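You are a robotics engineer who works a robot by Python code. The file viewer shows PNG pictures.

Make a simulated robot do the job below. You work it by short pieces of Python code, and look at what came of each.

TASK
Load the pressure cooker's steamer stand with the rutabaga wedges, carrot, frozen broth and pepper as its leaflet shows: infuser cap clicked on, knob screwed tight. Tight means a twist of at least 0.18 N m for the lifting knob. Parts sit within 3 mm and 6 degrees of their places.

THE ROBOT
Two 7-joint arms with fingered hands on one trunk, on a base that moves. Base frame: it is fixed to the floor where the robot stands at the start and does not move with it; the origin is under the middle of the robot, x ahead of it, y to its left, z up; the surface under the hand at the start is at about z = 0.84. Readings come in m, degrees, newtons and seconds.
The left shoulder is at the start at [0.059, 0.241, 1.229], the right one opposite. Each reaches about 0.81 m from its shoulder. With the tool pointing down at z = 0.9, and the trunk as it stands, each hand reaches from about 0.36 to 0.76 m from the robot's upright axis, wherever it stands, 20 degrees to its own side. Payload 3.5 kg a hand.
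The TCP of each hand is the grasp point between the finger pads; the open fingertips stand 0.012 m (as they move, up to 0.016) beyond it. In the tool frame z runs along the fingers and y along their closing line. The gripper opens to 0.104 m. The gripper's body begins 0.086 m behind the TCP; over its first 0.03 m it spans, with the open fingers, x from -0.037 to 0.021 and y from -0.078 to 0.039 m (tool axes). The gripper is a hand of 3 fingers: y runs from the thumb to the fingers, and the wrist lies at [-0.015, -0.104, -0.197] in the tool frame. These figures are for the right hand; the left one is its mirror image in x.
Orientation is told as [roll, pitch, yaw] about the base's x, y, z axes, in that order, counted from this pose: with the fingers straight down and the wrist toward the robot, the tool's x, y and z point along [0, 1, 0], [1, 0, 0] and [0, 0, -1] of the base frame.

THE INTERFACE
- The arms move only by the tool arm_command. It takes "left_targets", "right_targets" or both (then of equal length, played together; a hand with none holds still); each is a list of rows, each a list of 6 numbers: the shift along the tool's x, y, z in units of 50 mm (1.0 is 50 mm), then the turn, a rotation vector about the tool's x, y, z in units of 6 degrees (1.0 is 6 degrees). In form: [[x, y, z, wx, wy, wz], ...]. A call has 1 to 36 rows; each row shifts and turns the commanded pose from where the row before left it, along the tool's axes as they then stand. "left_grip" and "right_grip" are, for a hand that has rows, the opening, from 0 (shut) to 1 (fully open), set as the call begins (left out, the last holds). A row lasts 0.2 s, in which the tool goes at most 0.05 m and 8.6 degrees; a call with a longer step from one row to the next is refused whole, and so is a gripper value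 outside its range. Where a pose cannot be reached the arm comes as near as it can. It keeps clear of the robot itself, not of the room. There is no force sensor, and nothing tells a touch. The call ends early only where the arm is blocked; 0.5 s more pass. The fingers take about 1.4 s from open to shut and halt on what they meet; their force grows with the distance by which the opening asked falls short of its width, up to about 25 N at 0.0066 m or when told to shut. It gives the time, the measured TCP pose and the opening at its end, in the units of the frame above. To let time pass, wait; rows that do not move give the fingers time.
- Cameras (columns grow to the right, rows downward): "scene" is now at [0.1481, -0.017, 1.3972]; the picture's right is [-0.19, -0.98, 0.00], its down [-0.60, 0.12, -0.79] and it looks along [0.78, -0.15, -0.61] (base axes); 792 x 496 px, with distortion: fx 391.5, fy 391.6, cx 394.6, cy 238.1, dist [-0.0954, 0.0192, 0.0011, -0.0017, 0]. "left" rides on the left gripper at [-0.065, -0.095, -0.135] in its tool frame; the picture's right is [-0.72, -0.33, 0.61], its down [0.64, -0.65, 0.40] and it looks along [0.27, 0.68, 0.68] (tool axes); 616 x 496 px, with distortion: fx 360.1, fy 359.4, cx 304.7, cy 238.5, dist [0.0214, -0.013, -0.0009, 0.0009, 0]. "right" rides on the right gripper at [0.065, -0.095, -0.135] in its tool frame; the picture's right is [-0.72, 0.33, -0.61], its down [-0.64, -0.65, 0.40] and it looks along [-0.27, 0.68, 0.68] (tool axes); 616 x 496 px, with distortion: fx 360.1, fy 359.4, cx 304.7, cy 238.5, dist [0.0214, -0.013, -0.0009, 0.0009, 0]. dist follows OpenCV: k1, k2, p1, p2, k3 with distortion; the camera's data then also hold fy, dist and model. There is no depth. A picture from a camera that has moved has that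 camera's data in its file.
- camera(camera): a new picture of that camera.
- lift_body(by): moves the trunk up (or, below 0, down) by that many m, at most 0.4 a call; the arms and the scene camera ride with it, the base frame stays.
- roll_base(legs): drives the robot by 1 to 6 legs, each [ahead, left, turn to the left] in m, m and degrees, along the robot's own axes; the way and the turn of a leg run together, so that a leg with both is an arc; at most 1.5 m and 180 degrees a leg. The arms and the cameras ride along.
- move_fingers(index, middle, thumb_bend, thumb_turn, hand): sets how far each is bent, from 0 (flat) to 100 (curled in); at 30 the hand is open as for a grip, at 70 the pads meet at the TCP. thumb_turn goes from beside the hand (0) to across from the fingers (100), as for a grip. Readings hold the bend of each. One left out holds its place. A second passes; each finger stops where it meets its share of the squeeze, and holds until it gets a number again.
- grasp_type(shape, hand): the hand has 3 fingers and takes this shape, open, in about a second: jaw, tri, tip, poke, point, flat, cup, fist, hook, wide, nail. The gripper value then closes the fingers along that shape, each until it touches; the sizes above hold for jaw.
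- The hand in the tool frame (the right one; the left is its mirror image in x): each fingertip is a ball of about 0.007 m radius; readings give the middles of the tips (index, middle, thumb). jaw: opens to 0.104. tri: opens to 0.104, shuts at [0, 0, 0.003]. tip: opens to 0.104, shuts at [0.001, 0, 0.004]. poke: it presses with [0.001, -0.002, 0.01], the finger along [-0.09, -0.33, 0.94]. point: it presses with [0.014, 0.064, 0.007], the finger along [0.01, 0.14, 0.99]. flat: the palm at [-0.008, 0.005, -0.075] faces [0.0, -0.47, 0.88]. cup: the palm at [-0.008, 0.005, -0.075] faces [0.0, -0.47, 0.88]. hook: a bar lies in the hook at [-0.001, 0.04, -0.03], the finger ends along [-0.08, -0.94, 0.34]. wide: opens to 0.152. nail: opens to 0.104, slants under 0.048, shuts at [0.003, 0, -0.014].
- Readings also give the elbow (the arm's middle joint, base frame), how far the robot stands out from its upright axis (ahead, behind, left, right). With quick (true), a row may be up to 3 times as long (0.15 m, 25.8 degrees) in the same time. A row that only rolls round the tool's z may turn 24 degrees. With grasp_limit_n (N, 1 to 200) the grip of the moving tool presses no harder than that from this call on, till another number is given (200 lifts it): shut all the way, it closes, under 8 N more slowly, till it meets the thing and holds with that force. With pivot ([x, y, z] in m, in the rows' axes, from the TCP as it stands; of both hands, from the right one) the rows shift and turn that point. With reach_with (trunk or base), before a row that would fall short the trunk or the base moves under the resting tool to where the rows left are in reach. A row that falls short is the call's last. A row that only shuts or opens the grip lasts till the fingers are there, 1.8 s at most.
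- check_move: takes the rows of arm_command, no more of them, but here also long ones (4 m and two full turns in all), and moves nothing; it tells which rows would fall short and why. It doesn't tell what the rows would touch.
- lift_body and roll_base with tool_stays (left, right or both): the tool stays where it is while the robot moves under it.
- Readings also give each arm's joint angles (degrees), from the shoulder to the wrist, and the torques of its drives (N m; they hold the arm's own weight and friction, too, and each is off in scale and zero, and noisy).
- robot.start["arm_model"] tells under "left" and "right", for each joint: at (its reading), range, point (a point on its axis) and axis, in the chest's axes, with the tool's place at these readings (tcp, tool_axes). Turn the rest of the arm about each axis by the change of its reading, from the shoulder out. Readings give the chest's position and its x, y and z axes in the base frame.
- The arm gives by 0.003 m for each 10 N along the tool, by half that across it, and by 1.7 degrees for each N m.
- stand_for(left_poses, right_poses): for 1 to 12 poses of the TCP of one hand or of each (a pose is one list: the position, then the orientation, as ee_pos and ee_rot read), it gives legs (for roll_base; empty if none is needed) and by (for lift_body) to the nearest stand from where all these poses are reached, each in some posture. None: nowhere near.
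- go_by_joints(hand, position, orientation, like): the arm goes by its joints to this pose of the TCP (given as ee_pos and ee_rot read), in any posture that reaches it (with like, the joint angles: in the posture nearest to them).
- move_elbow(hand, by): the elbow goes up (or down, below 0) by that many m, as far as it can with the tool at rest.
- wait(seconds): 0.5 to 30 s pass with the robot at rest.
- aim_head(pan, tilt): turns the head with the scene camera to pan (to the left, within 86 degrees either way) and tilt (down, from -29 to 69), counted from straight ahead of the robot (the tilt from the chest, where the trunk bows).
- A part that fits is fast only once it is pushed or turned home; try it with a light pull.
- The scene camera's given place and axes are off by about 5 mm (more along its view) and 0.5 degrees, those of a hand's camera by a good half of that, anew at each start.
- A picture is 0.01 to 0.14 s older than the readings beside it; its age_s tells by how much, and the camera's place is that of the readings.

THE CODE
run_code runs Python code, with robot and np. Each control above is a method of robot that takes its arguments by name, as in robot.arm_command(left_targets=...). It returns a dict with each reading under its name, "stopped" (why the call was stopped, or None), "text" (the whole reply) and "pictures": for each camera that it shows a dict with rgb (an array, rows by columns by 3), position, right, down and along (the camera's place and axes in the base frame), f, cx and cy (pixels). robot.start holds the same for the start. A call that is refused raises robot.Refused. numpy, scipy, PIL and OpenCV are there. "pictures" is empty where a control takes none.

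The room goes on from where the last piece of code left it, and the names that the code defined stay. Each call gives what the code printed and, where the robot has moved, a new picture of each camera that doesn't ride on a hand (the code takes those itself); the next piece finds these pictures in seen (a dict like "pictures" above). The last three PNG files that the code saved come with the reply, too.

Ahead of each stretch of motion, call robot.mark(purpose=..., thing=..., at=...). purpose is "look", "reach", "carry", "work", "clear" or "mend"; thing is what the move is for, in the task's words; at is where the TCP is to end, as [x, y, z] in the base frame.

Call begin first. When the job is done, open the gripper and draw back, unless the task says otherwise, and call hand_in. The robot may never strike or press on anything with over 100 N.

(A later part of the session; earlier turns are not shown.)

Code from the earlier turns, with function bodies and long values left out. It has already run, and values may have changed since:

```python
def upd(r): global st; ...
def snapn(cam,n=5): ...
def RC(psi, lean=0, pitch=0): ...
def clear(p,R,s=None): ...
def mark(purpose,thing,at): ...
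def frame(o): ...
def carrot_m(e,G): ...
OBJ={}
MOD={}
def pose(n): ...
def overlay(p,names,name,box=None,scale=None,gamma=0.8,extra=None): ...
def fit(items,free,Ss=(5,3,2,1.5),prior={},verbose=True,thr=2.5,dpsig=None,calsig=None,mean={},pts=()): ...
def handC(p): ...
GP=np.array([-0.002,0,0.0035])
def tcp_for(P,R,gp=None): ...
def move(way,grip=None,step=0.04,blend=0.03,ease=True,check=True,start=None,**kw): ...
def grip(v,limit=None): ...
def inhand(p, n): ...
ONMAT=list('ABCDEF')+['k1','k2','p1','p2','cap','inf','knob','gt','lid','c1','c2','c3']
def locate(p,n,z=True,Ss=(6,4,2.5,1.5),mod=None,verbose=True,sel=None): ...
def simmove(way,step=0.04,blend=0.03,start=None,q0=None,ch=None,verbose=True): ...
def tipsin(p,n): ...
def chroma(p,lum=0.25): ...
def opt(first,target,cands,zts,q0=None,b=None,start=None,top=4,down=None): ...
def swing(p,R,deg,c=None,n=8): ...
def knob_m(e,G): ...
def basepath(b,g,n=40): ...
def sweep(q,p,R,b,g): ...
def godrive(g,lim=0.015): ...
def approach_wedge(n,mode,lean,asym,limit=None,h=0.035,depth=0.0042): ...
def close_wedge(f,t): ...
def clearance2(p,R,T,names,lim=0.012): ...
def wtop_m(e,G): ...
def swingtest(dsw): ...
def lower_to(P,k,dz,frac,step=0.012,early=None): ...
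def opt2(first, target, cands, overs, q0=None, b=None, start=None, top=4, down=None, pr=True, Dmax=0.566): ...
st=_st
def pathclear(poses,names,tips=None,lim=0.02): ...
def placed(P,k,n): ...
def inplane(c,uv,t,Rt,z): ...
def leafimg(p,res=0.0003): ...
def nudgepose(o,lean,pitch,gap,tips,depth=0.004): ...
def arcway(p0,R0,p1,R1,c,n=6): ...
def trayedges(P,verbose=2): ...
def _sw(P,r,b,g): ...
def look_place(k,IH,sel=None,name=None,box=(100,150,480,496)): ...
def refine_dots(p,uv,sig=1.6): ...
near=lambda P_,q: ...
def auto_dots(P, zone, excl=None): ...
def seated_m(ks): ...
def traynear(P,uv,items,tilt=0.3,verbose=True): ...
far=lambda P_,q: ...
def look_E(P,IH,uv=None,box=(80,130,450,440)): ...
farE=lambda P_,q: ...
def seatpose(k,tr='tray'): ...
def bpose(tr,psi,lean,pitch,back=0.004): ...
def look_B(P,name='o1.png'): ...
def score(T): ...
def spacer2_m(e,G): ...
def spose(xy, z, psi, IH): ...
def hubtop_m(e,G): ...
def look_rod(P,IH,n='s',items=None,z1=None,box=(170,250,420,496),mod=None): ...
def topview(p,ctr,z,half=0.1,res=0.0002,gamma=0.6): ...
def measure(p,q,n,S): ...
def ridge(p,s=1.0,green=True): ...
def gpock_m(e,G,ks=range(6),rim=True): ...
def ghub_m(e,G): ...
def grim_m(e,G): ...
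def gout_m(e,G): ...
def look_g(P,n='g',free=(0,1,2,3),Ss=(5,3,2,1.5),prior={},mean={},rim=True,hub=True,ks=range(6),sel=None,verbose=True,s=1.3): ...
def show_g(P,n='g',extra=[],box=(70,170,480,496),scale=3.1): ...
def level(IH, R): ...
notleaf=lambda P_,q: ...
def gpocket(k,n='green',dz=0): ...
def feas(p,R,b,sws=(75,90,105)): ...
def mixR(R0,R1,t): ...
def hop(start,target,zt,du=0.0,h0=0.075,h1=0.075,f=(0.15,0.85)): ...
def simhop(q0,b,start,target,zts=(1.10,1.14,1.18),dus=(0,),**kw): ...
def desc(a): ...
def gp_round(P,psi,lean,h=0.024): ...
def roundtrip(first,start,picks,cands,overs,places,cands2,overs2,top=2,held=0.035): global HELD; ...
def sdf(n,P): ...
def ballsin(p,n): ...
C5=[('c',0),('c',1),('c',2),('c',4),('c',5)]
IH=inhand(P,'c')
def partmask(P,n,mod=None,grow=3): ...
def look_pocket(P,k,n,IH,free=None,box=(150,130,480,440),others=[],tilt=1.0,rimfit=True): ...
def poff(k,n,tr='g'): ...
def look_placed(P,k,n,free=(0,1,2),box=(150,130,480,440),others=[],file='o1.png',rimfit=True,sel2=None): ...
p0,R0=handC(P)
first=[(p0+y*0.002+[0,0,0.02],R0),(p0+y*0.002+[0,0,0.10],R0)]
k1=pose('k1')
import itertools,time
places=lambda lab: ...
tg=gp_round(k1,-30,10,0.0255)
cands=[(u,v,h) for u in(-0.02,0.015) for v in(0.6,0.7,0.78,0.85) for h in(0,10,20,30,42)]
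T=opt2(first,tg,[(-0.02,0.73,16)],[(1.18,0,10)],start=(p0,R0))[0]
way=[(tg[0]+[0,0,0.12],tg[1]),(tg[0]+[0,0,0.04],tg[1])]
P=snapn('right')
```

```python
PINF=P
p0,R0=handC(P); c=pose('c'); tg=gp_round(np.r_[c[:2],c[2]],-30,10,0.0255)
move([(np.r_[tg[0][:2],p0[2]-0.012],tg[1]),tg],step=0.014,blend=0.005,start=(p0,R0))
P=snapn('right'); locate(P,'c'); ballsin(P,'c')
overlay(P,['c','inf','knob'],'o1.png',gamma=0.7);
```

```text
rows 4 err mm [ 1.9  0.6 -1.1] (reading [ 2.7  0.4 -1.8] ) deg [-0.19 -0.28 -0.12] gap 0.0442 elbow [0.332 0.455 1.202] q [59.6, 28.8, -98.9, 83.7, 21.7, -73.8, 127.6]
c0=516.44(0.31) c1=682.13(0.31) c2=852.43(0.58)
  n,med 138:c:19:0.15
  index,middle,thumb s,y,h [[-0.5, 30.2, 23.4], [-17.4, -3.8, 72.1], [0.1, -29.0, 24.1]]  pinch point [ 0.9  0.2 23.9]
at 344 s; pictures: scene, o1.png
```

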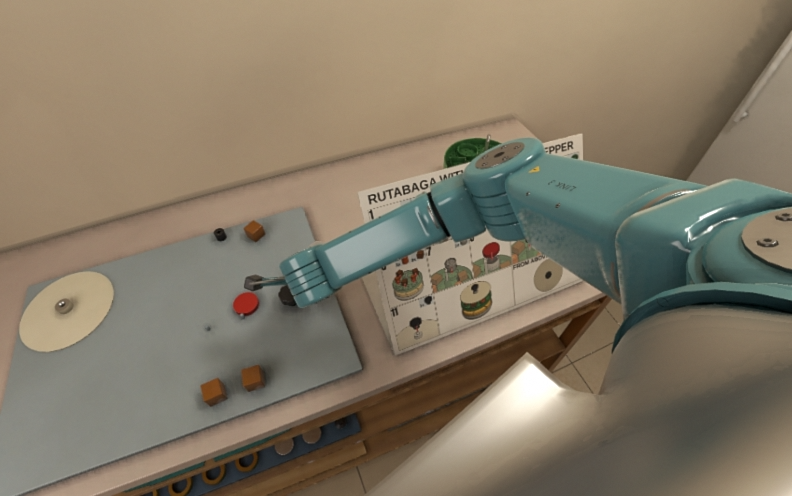

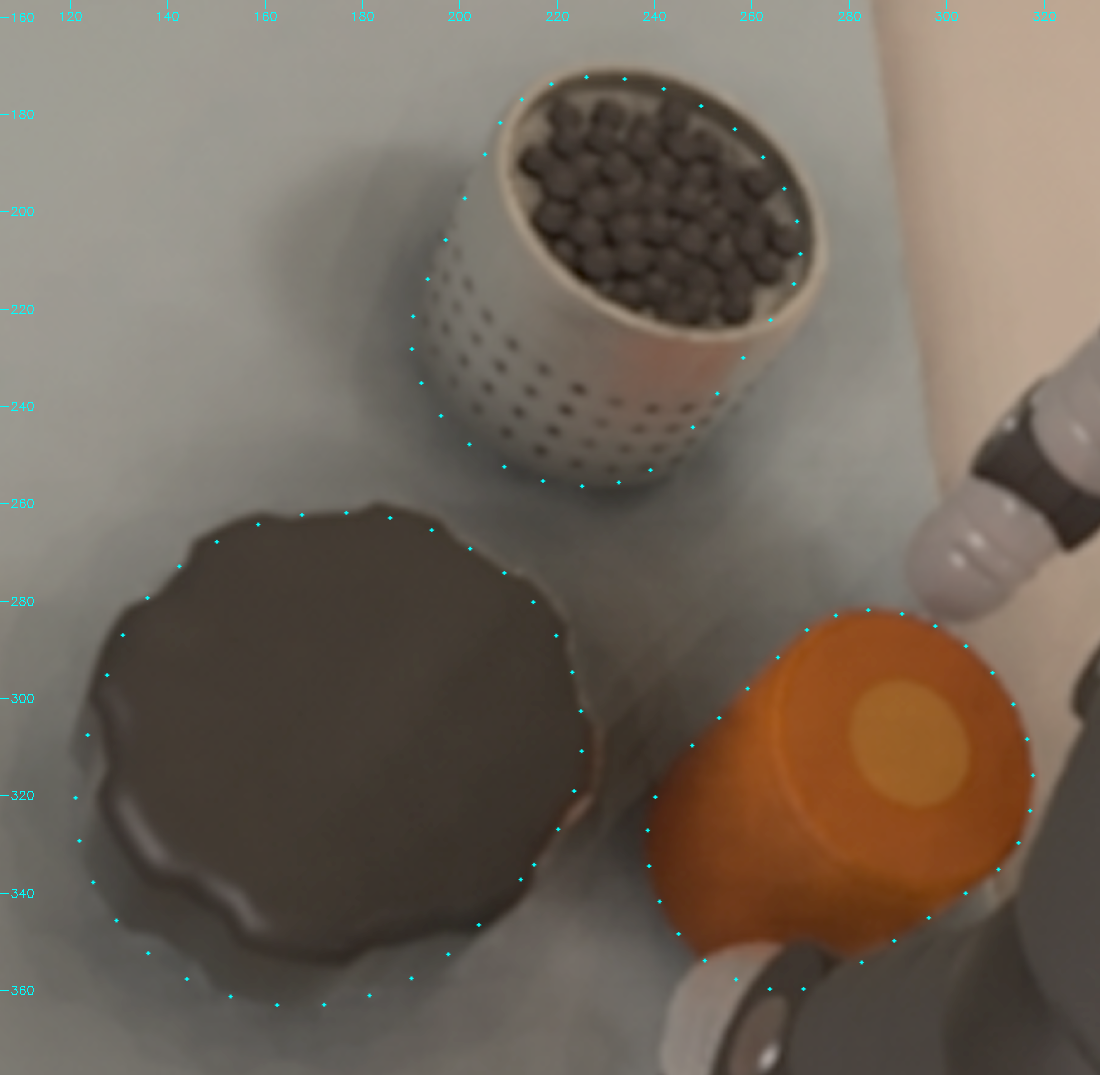

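```python
PINF2=P
grip(0,10)
P=snapn('right'); fit([(P,'c')],C5,Ss=(5,3,2,1.5),prior={('c',0):0.002,('c',1):0.002,('c',2):0.0005,('c',4):2,('c',5):2}); ballsin(P,'c'); IH=inhand(P,'c')
overlay(P,['c'],'o1.png',box=(200,220,400,400),gamma=0.7)
HELD=[0.035]; p0,R0=handC(P)
first=[(p0+[0,0,0.03],R0),(p0+[0,0,0.10],R0)]
for psi in(70,75):
    tg=spose(gpocket(2)[:2],gpocket(2)[2],psi,IH)
    o=opt2(first,tg,[(0.015,v,h) for v in(0.04,0.08,0.12) for h in(35,42,50)],[(1.18,None,0),(1.18,50,10)],start=(p0,R0))
```

```text
gap 0.0265 bend [61.0, 97.0, 59.0, 100.0] tips [[-0.0002, 0.0178, 0.0037], [-0.0086, -0.004, -0.0541], [-0.0006, -0.0208, 0.0037]]
Traceback (most recent call last):
  File "code213", line 3, in <module>
    P=snapn('right'); fit([(P,'c')],C5,Ss=(5,3,2,1.5),prior={('c',0):0.002,('c',1):0.002,('c',2):0.0005,('c',4):2,('c',5):2}); ballsin(P,'c'); IH=inhand(P,'c')
                      ~~~^^^^^^^^^^^^^^^^^^^^^^^^^^^^^^^^^^^^^^^^^^^^^^^^^^^^^^^^^^^^^^^^^^^^^^^^^^^^^^^^^^^^^^^^^^^^^^^^^^^^
  File "code16", line 15, in fit
    sc=np.array([1. if t=='o' and k[1]>=3 else 1e-3 for k,t in zip(keys,kind)]); x=get()
                                                                                   ~~~^^
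  File "code16", line 13, in get
    def get(): return np.array([ref(i)[0][ref(i)[1]] for i in range(len(keys))],float)
                                ~~~~~~~~~^^^^^^^^^^^
IndexError: list index out of range
at 346 s; pictures: scene
```

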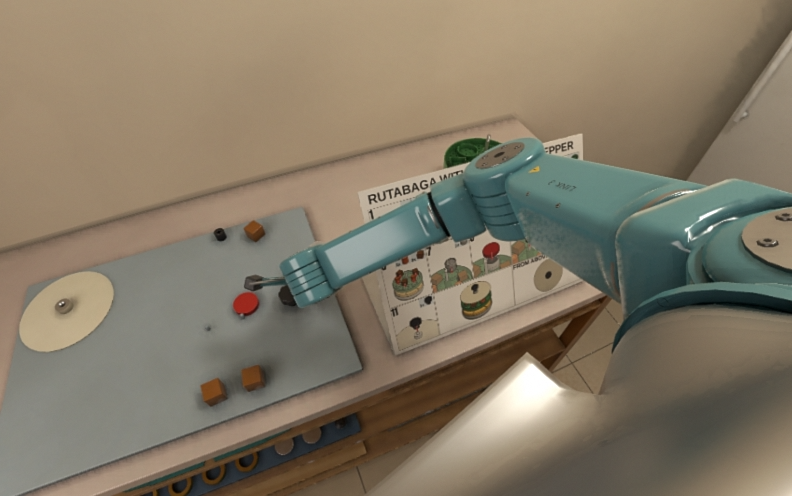

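```python
OBJ['c']=list(OBJ['c'][:4])+[0,0]
fit([(P,'c')],C5,Ss=(5,3,2,1.5),prior={('c',0):0.002,('c',1):0.002,('c',2):0.0005,('c',4):2,('c',5):2}); ballsin(P,'c'); IH=inhand(P,'c')
overlay(P,['c'],'o1.png',box=(200,220,400,400),gamma=0.7)
HELD=[0.035]; p0,R0=handC(P)
first=[(p0+[0,0,0.03],R0),(p0+[0,0,0.10],R0)]
for psi in(70,75):
    tg=spose(gpocket(2)[:2],gpocket(2)[2],psi,IH)
    o=opt2(first,tg,[(0.015,v,h) for v in(0.04,0.08,0.12) for h in(35,42,50)],[(1.18,None,0),(1.18,50,10)],start=(p0,R0))
```

```text
c0=517.48(0.37) c1=681.71(0.26) c2=852.47(0.47) c4=0.22(0.93) c5=-0.31(1.05)
  n,med 139:c:15:0.05
  index,middle,thumb s,y,h [[-0.6, 17.8, 24.0], [-18.9, -4.3, 79.3], [-1.0, -20.8, 23.7]]  pinch point [ 0.5 -1.  23.9]
0.62 g [ 0.015  0.12  35.   ] over (1.18, 50, 10) m 29 leaf 0.025 wall 0.209 rod 0.136 err 0.0000 q2 47 dq 14 q [ 65.  31. -82.  49. 103. -39. -29.]
0.62 g [ 0.015  0.08  42.   ] over (1.18, 50, 10) m 29 leaf 0.025 wall 0.209 rod 0.136 err 0.0000 q2 51 dq 14 q [ 65.  37. -83.  54. 101. -35. -21.]
0.61 g [ 0.015  0.04  42.   ] over (1.18, 50, 10) m 29 leaf 0.025 wall 0.205 rod 0.136 err 0.0000 q2 45 dq 14 q [ 65.  27. -79.  42. 101. -38. -25.]
0.61 g [ 0.015  0.12  35.   ] over (1.18, None, 0) m 29 leaf 0.025 wall 0.209 rod 0.136 err 0.0000 q2 48 dq 14 q [ 66.  31. -84.  49. 106. -38. -29.]
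0.86 g [ 0.015  0.12  35.   ] over (1.18, 50, 10) m 29 leaf 0.032 wall 0.199 rod 0.136 err 0.0000 q2 47 dq 14 q [ 65.  28. -79.  44. 107. -44. -39.]
0.84 g [ 0.015  0.12  35.   ] over (1.18, None, 0) m 29 leaf 0.032 wall 0.199 rod 0.136 err 0.0000 q2 48 dq 15 q [ 66.  28. -82.  44. 110. -43. -40.]
0.78 g [ 0.015  0.08  42.   ] over (1.18, 50, 10) m 29 leaf 0.030 wall 0.199 rod 0.136 err 0.0000 q2 51 dq 14 q [ 64.  35. -81.  49. 106. -40. -32.]
0.63 g [ 0.015  0.08  42.   ] over (1.18, None, 0) m 29 leaf 0.026 wall 0.199 rod 0.136 err 0.0000 q2 52 dq 15 q [ 66.  35. -84.  49. 109. -39. -33.]
at 346 s; pictures: o1.png
```

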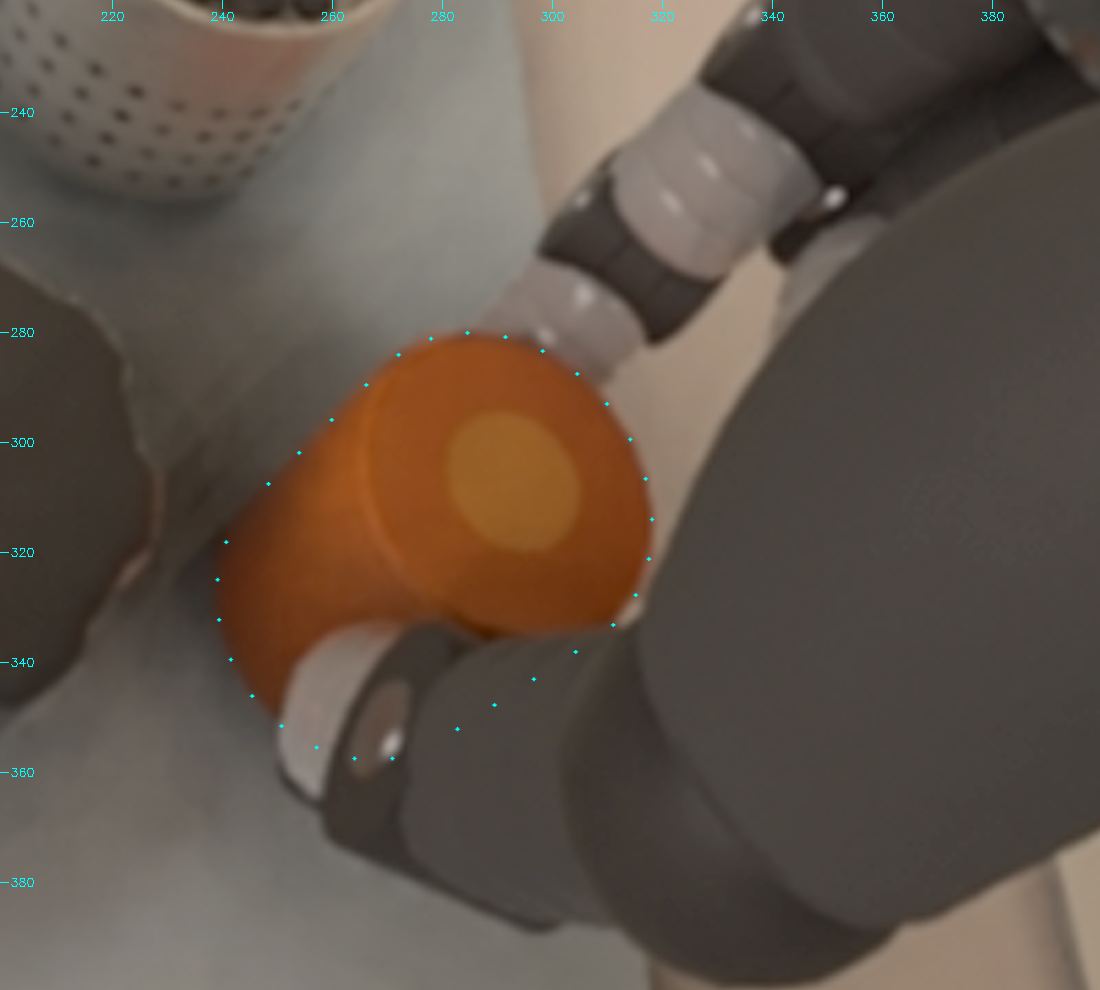

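```python
tg=spose(gpocket(2)[:2],gpocket(2)[2],74,IH)
T=opt2(first,tg,[(0.018,0.11,37)],[(1.18,50,10)],start=(p0,R0))[0]
mark('carry','carrot',tg[0]); ONMAT.remove('k1')
move(T['way'],step=0.035,blend=0.03,start=(p0,R0))
assert st['right_finger_gap']>0.024
godrive(T['g'])
way=[(tg[0]+[0,0,0.12],tg[1]),(tg[0]+[0,0,0.032],tg[1])]
s=simmove(way); print(pathclear(s['poses'],['rod','ghub','grim']))
```

```text
0.83 g [ 0.018  0.11  37.   ] over (1.18, 50, 10) m 30 leaf 0.031 wall 0.201 rod 0.136 err 0.0000 q2 48 dq 13 q [ 65.  32. -81.  49. 106. -41. -34.]
rows 14 err mm [-0.6 -2.1 -2.8] (reading [-0.6  0.3 -4.5] ) deg [ 0.46 -0.06  0.05] gap 0.0253 elbow [0.349 0.38  1.356] q [90.9, 46.3, -86.6, 83.7, 80.7, -54.6, 29.9]
sweep clearance leaf, wall, rod [0.082 0.228 0.132]
base [ 0.005  0.116 37.4  ]
sim q [ 68.  35. -81.  52. 106. -44. -32.] err 0.0000 margin 49 (j4) leaf 0.036 wall 0.201 q2max 46 dq 14 elb [ 0.46 -0.02  1.26]
[]
at 354 s; pictures: scene
```

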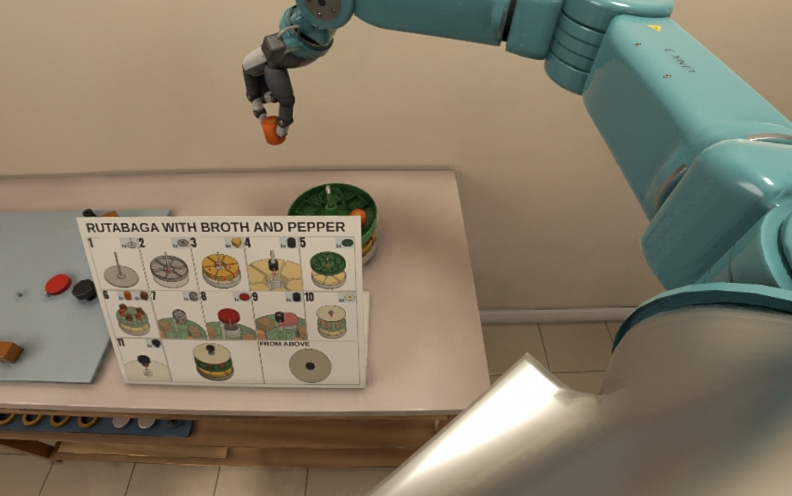

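```python
move(way,step=0.035,blend=0.04)
P=snapn('right'); OBJ['g']=list(pose('green')); e=look_pocket(P,2,'c',IH,box=(150,130,616,496))
```

```text
rows 8 err mm [2.  1.  1.5] (reading [2.2 0.5 1. ] ) deg [-0.11 -0.01 -0.1 ] gap 0.0254 elbow [ 0.46  -0.026  1.253] q [68.2, 34.7, -80.9, 51.5, 105.5, -44.1, -31.6]
c0=622.05(0.21) c1=289.88(0.34) c2=954.43(0.47) c4=-0.14(0.84) c5=0.19(0.70)
  n,med 140:c:14:0.19
  in-hand change [ 0.6 -0.1  0. ]
g0=656.79(0.12) g1=245.84(0.12) g2=917.59(0.26) g3=8.44(0.07) g4=0.02(0.26) g5=0.10(0.14)
  n,med 140r:g:51:0.11 140:g:13:0.08
  c in pocket 2: radial, tangential, height mm [ 0.1 -0.1 33.8] tilt 0.2 yaw -24.4
at 356 s; pictures: scene, o1.png
```

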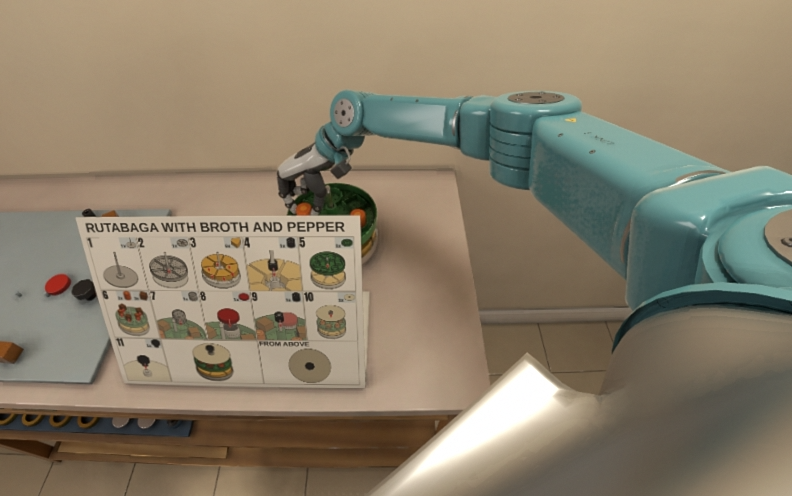

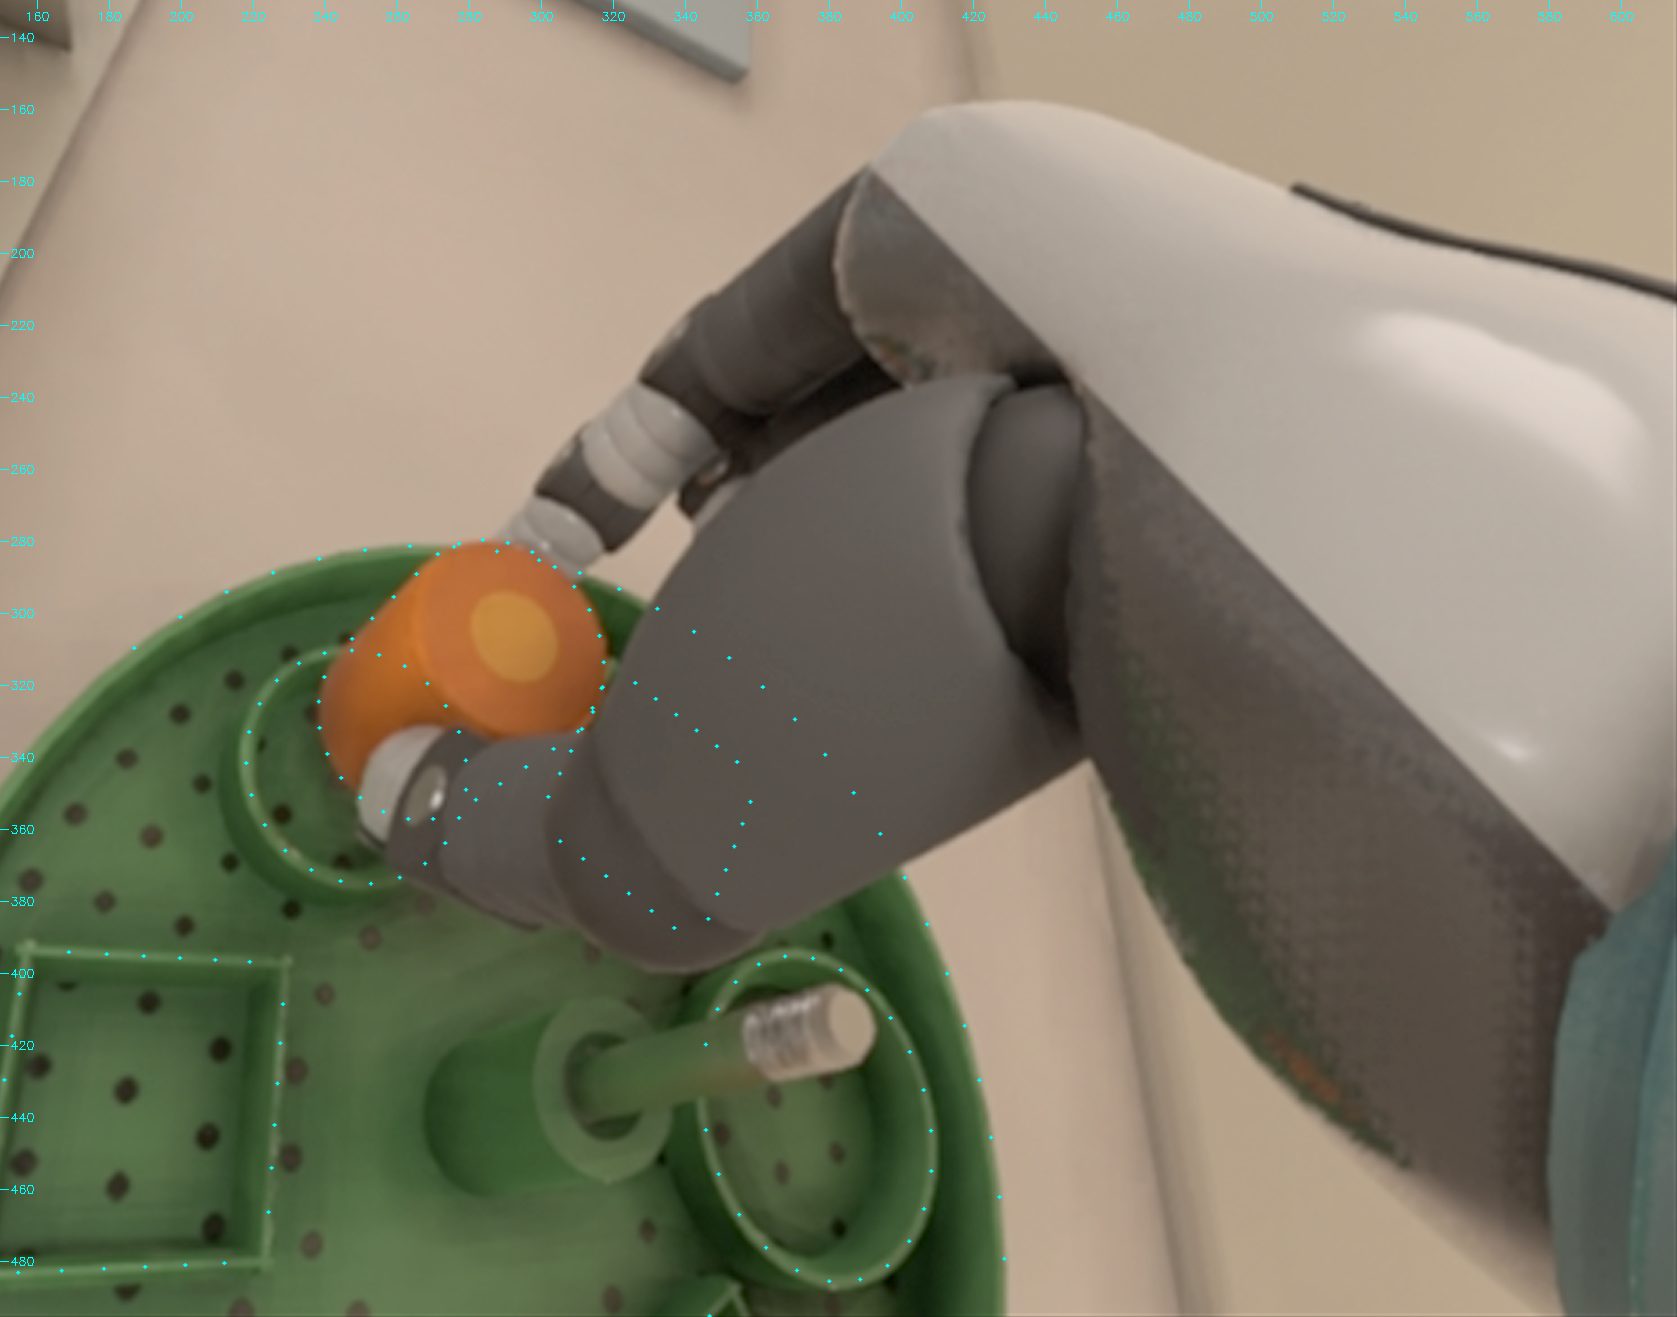

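```python
p0,R0=handC(P); d=gpocket(2,'g')[:3]-pose('c')[:3]; tgp=p0+d+[0,0,0.0018]
move([(np.r_[tgp[:2],p0[2]-0.012],R0),(tgp,R0)],step=0.009,blend=0.004,start=(p0,R0))
P=snapn('right'); e=look_pocket(P,2,'c',IH,box=(130,200,480,496)); ballsin(P,'c')
print(clearance2(*handC(P),st['right_fingertips'],['rod','ghub','grim','gwalls'],lim=0.02))
```

```text
rows 5 err mm [-1.9  0.7 -0.7] (reading [-2.   0.6 -2.4] ) deg [0.06 0.12 0.03] gap 0.0254 elbow [ 0.452 -0.008  1.235] q [64.6, 30.6, -78.3, 43.9, 107.1, -43.2, -38.1]
c0=620.55(0.24) c1=290.91(0.34) c2=921.81(0.44) c4=-0.33(0.80) c5=-0.04(0.68)
  n,med 141:c:14:0.15
  in-hand change [ 0.3  0.4 -0.1]
g0=655.79(0.11) g1=245.07(0.11) g2=917.92(0.21) g3=8.33(0.06) g4=0.03(0.27) g5=-0.10(0.12)
  n,med 141r:g:38:0.12 141:g:14:0.07
  c in pocket 2: radial, tangential, height mm [ 1.8 -0.8  0.9] tilt 0.4 yaw -24.3
  index,middle,thumb s,y,h [[-0.4, 17.6, 23.5], [-19.5, -2.7, 83.5], [0.6, -21.1, 24.9]]  pinch point [ 0.3 -1.3 23.7]
[(4.9, 'index', 'gwalls'), (5.2, 'thumb', 'gwalls'), (12.6, 'index', 'grim'), (16.1, 'thumb', 'rod'), (19.5, 'body', 'rod')]
at 358 s; pictures: scene, o1.png
```

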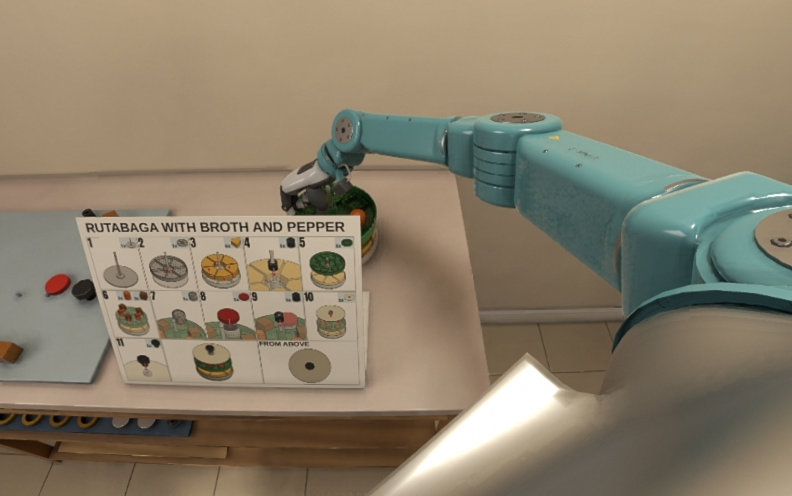

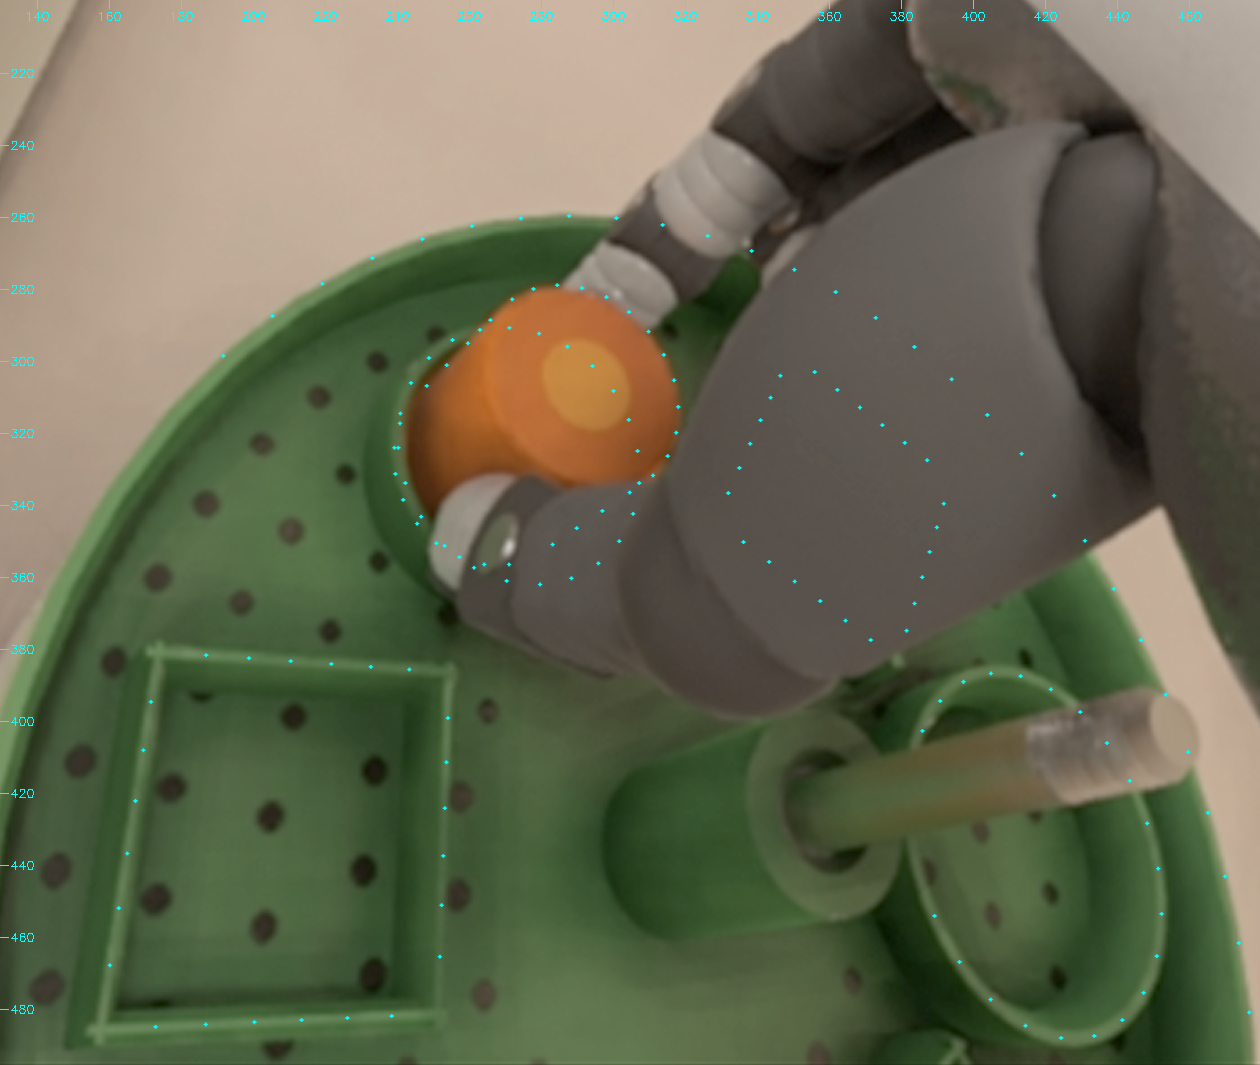

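```python
p0,R0=handC(P); d=gpocket(2,'g')[:3]-pose('c')[:3]; tgp=p0+d*[0.8,0.8,0]+[0,0,-0.0004]
move([(tgp,R0)],step=0.009,start=(p0,R0))
P=snapn('right'); e=look_pocket(P,2,'c',IH,box=(130,200,480,496))
```

```text
rows 1 err mm [ 1.7 -0.1  0.2] (reading [-0.4 -0.6 -0.2] ) deg [-0.04 -0.04 -0.14] gap 0.0254 elbow [ 0.448 -0.009  1.236] q [64.4, 30.8, -78.1, 43.9, 107.2, -43.3, -38.4]
c0=622.87(0.25) c1=289.43(0.42) c2=921.53(0.45) c4=-0.37(0.83) c5=-0.54(0.67)
  n,med 142:c:14:0.27
  in-hand change [ 0.1  0.7 -0. ]
g0=657.10(0.11) g1=245.50(0.12) g2=918.55(0.21) g3=8.42(0.07) g4=-0.28(0.27) g5=-0.62(0.13)
  n,med 142r:g:40:0.11 142:g:14:0.11
  c in pocket 2: radial, tangential, height mm [-0.3 -0.5  0.6] tilt 0.1 yaw -24.5
at 358 s; pictures: scene, o1.png
```

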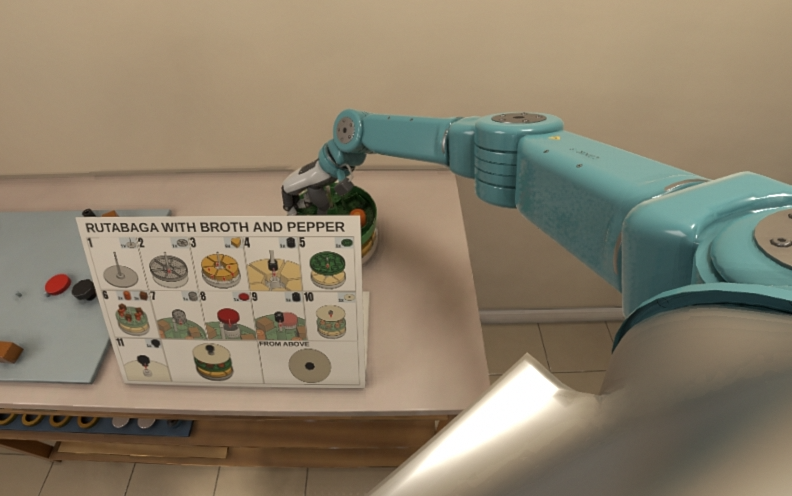

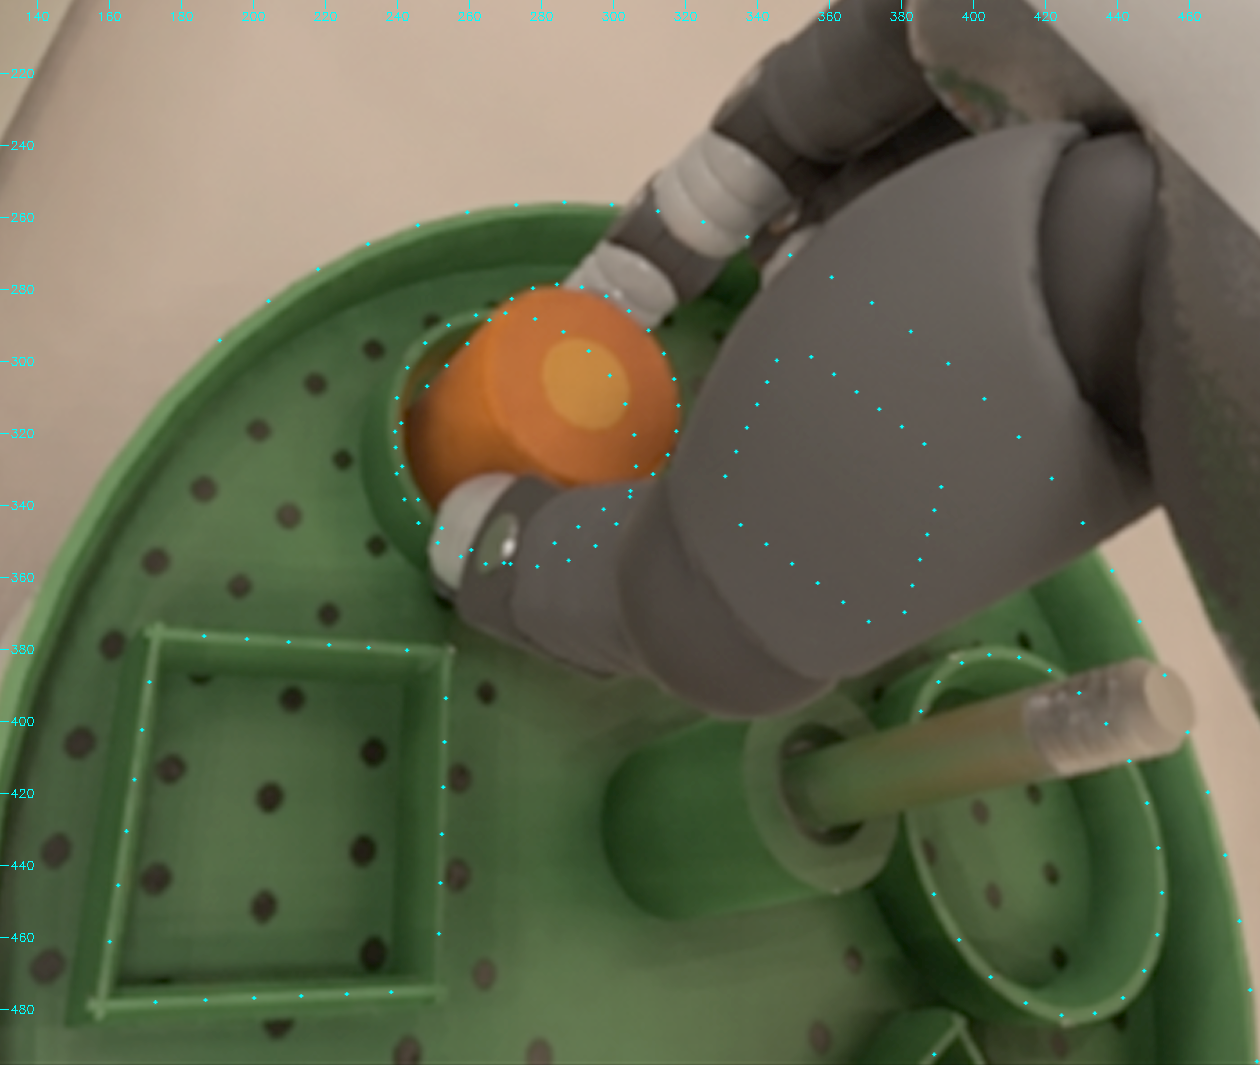

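```python
p0,R0=handC(P); mark('clear','carrot',p0+[0,0,0.1])
grip(0.40)
P=snapn('right'); e=look_placed(P,2,'c',box=(130,200,480,496)); ballsin(P,'c')
OBJ['green']=[0.6556,0.2451,0.9178,8.4,0,0]
o=gpocket(2); t,R=frame(o); OBJ['k1']=[*(t+R@np.array([e[0],e[1],0])*1e-3),0,0,0]
print(GP)
GPJ=np.array([-0.0015,-0.0005,0.0035])
def gp_cube(o,psi,lean,h=0.0225): R=RC(psi,lean); return tcp_for(np.array(o[:3])+[0,0,h],R,GPJ),R
tipj=lambda g:[[0.006,g/2+0.0066,0.004],[-0.011,g/2+0.0066,0.004],[0,-g/2-0.0075,0.003]]
for k in(1,3,5):
    o=gpocket(k)
    for psi in (o[3]%90+np.array([-90,0,90])):
        for lean in(0,10,20):
            tg=gp_cube(o,psi,lean); print(k,round(psi),lean,clearance2(*tg,tipj(0.038),['rod','ghub','grim','gwalls','k1','k2'],lim=0.03)[:4],np.round(clear(*tg),3))
```

```text
gap 0.0404 bend [54.0, 94.0, 54.0, 100.0] tips [[-0.0013, 0.027, 0.0036], [-0.0091, -0.004, -0.0482], [0.0012, -0.0296, 0.0026]]
g0=657.06(0.11) g1=245.40(0.11) g2=918.45(0.21) g3=8.56(0.07) g4=0.11(0.25) g5=0.10(0.13)
  n,med 143r:g:38:0.11 143:g:15:0.12
c0=623.40(0.15) c1=290.03(0.21) c2=921.61(0.19)
  n,med 143:c:19:0.39
  c in pocket 2: radial, tangential, height mm [-0.1 -1.5  0. ] tilt 0.0 yaw -24.6
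  index,middle,thumb s,y,h [[-1.4, 25.7, 23.6], [-17.8, -5.4, 73.4], [0.9, -30.9, 25.0]]  pinch point [ 0.8 -2.3 23.7]
[-0.002   0.      0.0035]
1 -22 0 [(3.1, 'middle', 'gwalls'), (4.9, 'index', 'gwalls'), (4.9, 'thumb', 'gwalls'), (7.4, 'thumb', 'k1')] [0.023 0.166]
1 -22 10 [(1.7, 'middle', 'gwalls'), (4.7, 'thumb', 'k1'), (5.1, 'thumb', 'gwalls'), (5.9, 'index', 'gwalls')] [0.009 0.168]
1 -22 20 [(0.6, 'middle', 'gwalls'), (0.7, 'body', 'rod'), (1.9, 'thumb', 'k1'), (5.3, 'thumb', 'gwalls')] [-0.006  0.171]
1 68 0 [(-1.7, 'thumb', 'rod'), (0.5, 'middle', 'grim'), (0.5, 'thumb', 'ghub'), (0.7, 'index', 'grim')] [0.052 0.189]
1 68 10 [(-0.6, 'middle', 'grim'), (-0.0, 'thumb', 'rod'), (0.5, 'thumb', 'ghub'), (1.7, 'index', 'grim')] [0.078 0.157]
1 68 20 [(-1.4, 'middle', 'grim'), (0.8, 'thumb', 'ghub'), (2.6, 'middle', 'gwalls'), (2.7, 'index', 'grim')] [0.103 0.126]
1 158 0 [(1.3, 'index', 'k1'), (4.9, 'index', 'gwalls'), (4.9, 'middle', 'gwalls'), (4.9, 'thumb', 'gwalls')] [0.103 0.063]
1 158 10 [(3.4, 'index', 'k1'), (3.7, 'middle', 'gwalls'), (5.1, 'thumb', 'gwalls'), (5.9, 'index', 'gwalls')] [0.106 0.05 ]
1 158 20 [(2.6, 'middle', 'gwalls'), (5.3, 'thumb', 'gwalls'), (5.5, 'index', 'k1'), (6.9, 'index', 'gwalls')] [0.108 0.038]
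3 -82 0 [(3.7, 'index', 'k2'), (4.9, 'index', 'gwalls'), (4.9, 'middle', 'gwalls'), (4.9, 'thumb', 'gwalls')] [0.02  0.223]
3 -82 10 [(3.7, 'middle', 'gwalls'), (5.1, 'thumb', 'gwalls'), (5.8, 'index', 'k2'), (5.9, 'index', 'gwalls')] [-0.012  0.249]
3 -82 20 [(2.6, 'middle', 'gwalls'), (5.3, 'thumb', 'gwalls'), (6.9, 'index', 'gwalls'), (8.0, 'index', 'k2')] [-0.043  0.265]
3 8 0 [(1.0, 'thumb', 'grim'), (4.5, 'index', 'ghub'), (4.9, 'index', 'gwalls'), (4.9, 'middle', 'gwalls')] [-0.028  0.24 ]
3 8 10 [(1.2, 'thumb', 'grim'), (3.4, 'index', 'rod'), (3.7, 'middle', 'gwalls'), (3.9, 'index', 'ghub')] [-0.03   0.239]
3 8 20 [(1.4, 'thumb', 'grim'), (2.6, 'middle', 'gwalls'), (3.6, 'index', 'ghub'), (3.7, 'index', 'rod')] [-0.023  0.238]
3 98 0 [(2.3, 'middle', 'k1'), (4.9, 'index', 'gwalls'), (4.9, 'middle', 'gwalls'), (4.9, 'thumb', 'gwalls')] [0.045 0.211]
3 98 10 [(-0.2, 'middle', 'k1'), (3.7, 'middle', 'gwalls'), (5.1, 'thumb', 'gwalls'), (5.9, 'index', 'gwalls')] [0.046 0.177]
3 98 20 [(-2.6, 'middle', 'k1'), (0.7, 'body', 'rod'), (2.6, 'middle', 'gwalls'), (4.0, 'thumb', 'k2')] [0.047 0.144]
5 -52 0 [(-1.4, 'thumb', 'rod'), (0.5, 'middle', 'grim'), (0.5, 'thumb', 'ghub'), (0.7, 'index', 'grim')] [0.061 0.163]
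5 -52 10 [(-0.6, 'middle', 'grim'), (-0.2, 'thumb', 'rod'), (0.5, 'thumb', 'ghub'), (1.7, 'index', 'grim')] [0.034 0.169]
5 -52 20 [(-1.4, 'middle', 'grim'), (0.8, 'thumb', 'ghub'), (2.6, 'middle', 'gwalls'), (2.7, 'index', 'grim')] [0.008 0.174]
5 38 0 [(3.9, 'index', 'gwalls'), (4.9, 'middle', 'gwalls'), (4.9, 'thumb', 'gwalls'), (5.8, 'thumb', 'k2')] [0.048 0.159]
5 38 10 [(3.7, 'middle', 'gwalls'), (5.0, 'index', 'gwalls'), (5.1, 'thumb', 'gwalls'), (8.2, 'thumb', 'k2')] [0.063 0.154]
5 38 20 [(2.6, 'middle', 'gwalls'), (5.3, 'thumb', 'gwalls'), (6.2, 'index', 'gwalls'), (8.7, 'middle', 'grim')] [0.083 0.15 ]
5 128 0 [(1.0, 'thumb', 'grim'), (4.5, 'index', 'ghub'), (4.9, 'index', 'gwalls'), (4.9, 'middle', 'gwalls')] [0.13  0.075]
5 128 10 [(1.2, 'thumb', 'grim'), (3.7, 'middle', 'gwalls'), (3.9, 'index', 'ghub'), (4.0, 'index', 'rod')] [0.135 0.048]
5 128 20 [(1.4, 'thumb', 'grim'), (2.6, 'middle', 'gwalls'), (3.6, 'index', 'ghub'), (4.4, 'index', 'rod')] [0.141 0.022]
at 360 s; pictures: scene, o1.png
```

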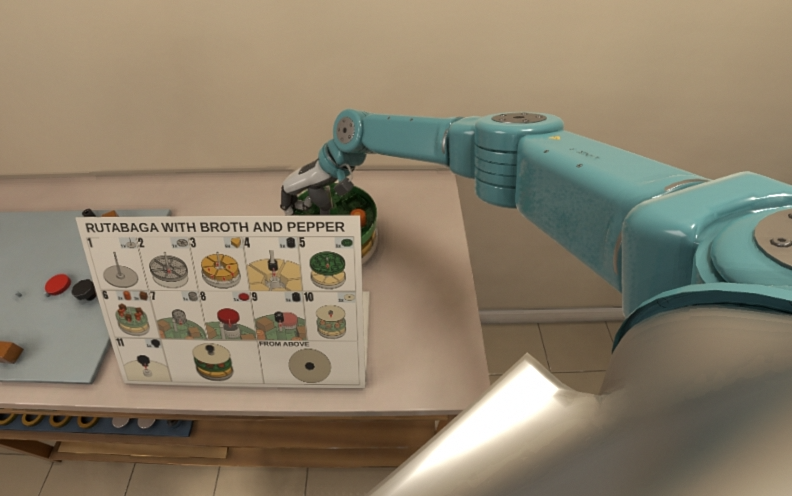

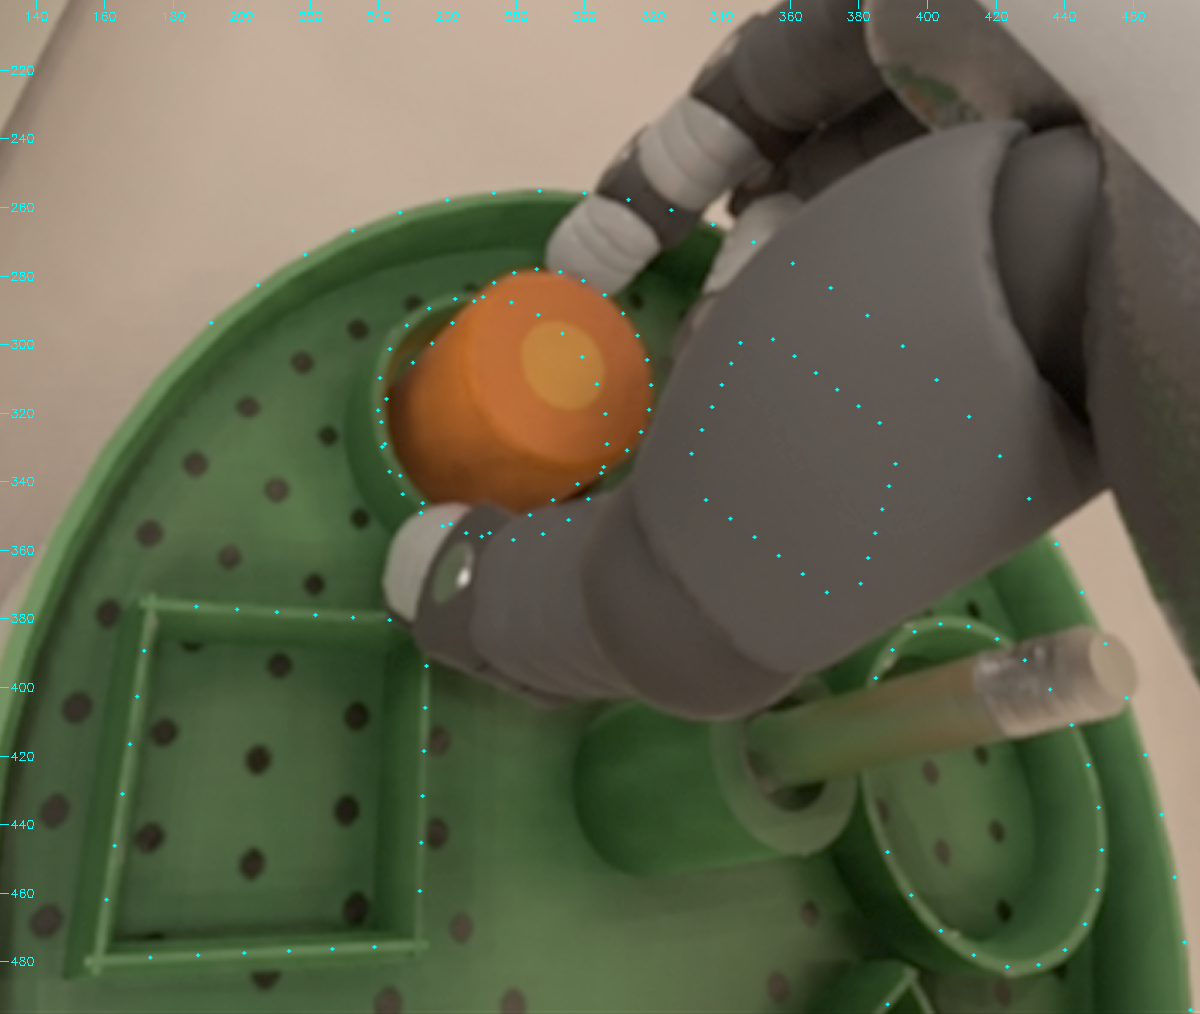

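```python
p0,R0=handC(P); y=R0[:,1].copy(); y[2]=0; y/=np.linalg.norm(y)
first=[(p0+y*0.002+[0,0,0.02],R0),(p0+y*0.002+[0,0,0.10],R0)]
print(pathclear([(p0,R0)]+first,['rod','ghub','grim','gwalls','k1']))
t0=time.time()
def pl(k,psi,leans=(0,),pitches=(0,)):
    return [((k,psi,l),gp_cube(gpocket(k),psi,l)) for l in leans]
picks=[('c2',gp_cube(pose('c2'),-5.6,0))]
cands=[(u,v,h) for u in(-0.14,-0.08,-0.02) for v in(0.75,0.85,0.95) for h in(0,15,30)]
cands2=[(u,v,h) for u in(-0.03,0.015) for v in(0.05,0.15,0.25,0.35,0.45) for h in(0,15,30,42,55)]
res=roundtrip(first,(p0,R0),picks,cands,[(1.18,None,0)],lambda l:pl(1,-21.5,(0,-8)),cands2,[(1.18,None,0)])
print(time.time()-t0)
```

```text
[(4.7, ('index', 'k1')), (5.2, ('thumb', 'gwalls')), (6.9, ('index', 'gwalls')), (7.2, ('thumb', 'k1')), (8.4, ('index', 'grim')), (13.9, ('thumb', 'rod')), (16.2, ('middle', 'k1')), (19.0, ('body', 'rod'))]
pick c2 0.84 g [-0.14, 0.95, 15] over (1.18, None, 0) m 24 leaf 0.033 wall 0.199 rod 0.166 q2 56 dq 18 [  63.   41. -105.   92.   20.  -61.  105.]
     place (1, -21.5, 0) 0.67 g [-0.03, 0.45, 30] over (1.18, None, 0) m 32 leaf 0.023 wall 0.166 rod 0.137 q2 64 dq 6 [ 71.  53. -99.  70.  43. -56.  94.]
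     place (1, -21.5, -8) 0.95 g [0.015, 0.45, 30] over (1.18, None, 0) m 21 leaf 0.032 wall 0.163 rod 0.137 q2 63 dq 6 [  72.   54. -102.   80.   41.  -68.   97.]
8.481757879257202
at 360 s; pictures: none, as the robot has not moved
```

```python
HELD=[0.05]
tg=gp_cube(pose('c2'),-5.6,-4)
o=opt2(first,tg,[(u,v,h) for u in(-0.14,-0.1) for v in(0.8,0.88,0.95) for h in(5,15,25)],[(1.18,None,0),(1.18,10,0)],start=(p0,R0),top=8)
```

```text
0.50 g [-0.14  0.95  5.  ] over (1.18, 10, 0) m 34 leaf 0.022 wall 0.199 rod 0.173 err 0.0000 q2 47 dq 21 q [  65.   26. -106.   80.   25.  -61.   95.]
0.50 g [-0.14  0.95 15.  ] over (1.18, 10, 0) m 23 leaf 0.023 wall 0.199 rod 0.156 err 0.0000 q2 59 dq 19 q [  63.   39. -105.   91.   21.  -65.  102.]
0.48 g [-0.14  0.95 15.  ] over (1.18, None, 0) m 23 leaf 0.023 wall 0.199 rod 0.156 err 0.0000 q2 54 dq 19 q [  64.   39. -107.   91.   22.  -64.  103.]
0.48 g [-0.14  0.88 25.  ] over (1.18, 10, 0) m 18 leaf 0.023 wall 0.199 rod 0.165 err 0.0000 q2 61 dq 17 q [  62.   40. -105.   94.   22.  -72.  111.]
0.48 g [-0.14  0.8  25.  ] over (1.18, 10, 0) m 27 leaf 0.022 wall 0.199 rod 0.168 err 0.0000 q2 50 dq 18 q [  65.   26. -107.   83.   28.  -74.  111.]
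0.47 g [-0.14  0.95  5.  ] over (1.18, None, 0) m 28 leaf 0.022 wall 0.199 rod 0.173 err 0.0000 q2 46 dq 20 q [  66.   25. -107.   80.   25.  -60.   96.]
0.46 g [-0.14  0.88 25.  ] over (1.18, None, 0) m 15 leaf 0.023 wall 0.199 rod 0.165 err 0.0000 q2 56 dq 17 q [  64.   40. -107.   94.   23.  -71.  112.]
0.45 g [-0.14  0.95 25.  ] over (1.18, None, 0) m 15 leaf 0.023 wall 0.199 rod 0.169 err 0.0000 q2 67 dq 16 q [  61.   52. -107.  100.   18.  -67.  111.]
at 360 s; pictures: none, as the robot has not moved
```

```python
HELD=[0.035]
T=opt2(first,tg,[(-0.14,0.85,18)],[(1.18,10,0)],start=(p0,R0))[0]
move(T['way'],step=0.035,blend=0.03,start=(p0,R0))
mark('reach','frozen broth',tg[0])
upd(robot.grasp_type(shape='jaw',hand='right'))
godrive(T['g'])
way=[(tg[0]+[0,0,0.12],tg[1]),(tg[0]+[0,0,0.04],tg[1])]
s=simmove(way)
```

```text
0.41 g [-0.14  0.85 18.  ] over (1.18, 10, 0) m 29 leaf 0.020 wall 0.199 rod 0.182 err 0.0000 q2 49 dq 19 q [  65.   26. -107.   83.   26.  -70.  107.]
rows 12 err mm [-2.7 -3.3 -1.1] (reading [-2.1 -2.4 -2.3] ) deg [-0.03 -0.09  0.14] gap 0.0406 elbow [ 0.48  -0.068  1.374] q [96.5, 45.4, -91.4, 115.8, 56.9, -83.0, 80.2]
sweep clearance leaf, wall, rod [0.03  0.339 0.181]
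base [-0.141  0.843 18.9  ]
sim q [  70.   29. -106.   91.   30.  -75.  106.] err 0.0000 margin 28 (j4) leaf 0.197 wall 0.453 q2max 45 dq 5 elb [0.25 0.59 1.24]
at 368 s; pictures: scene
```

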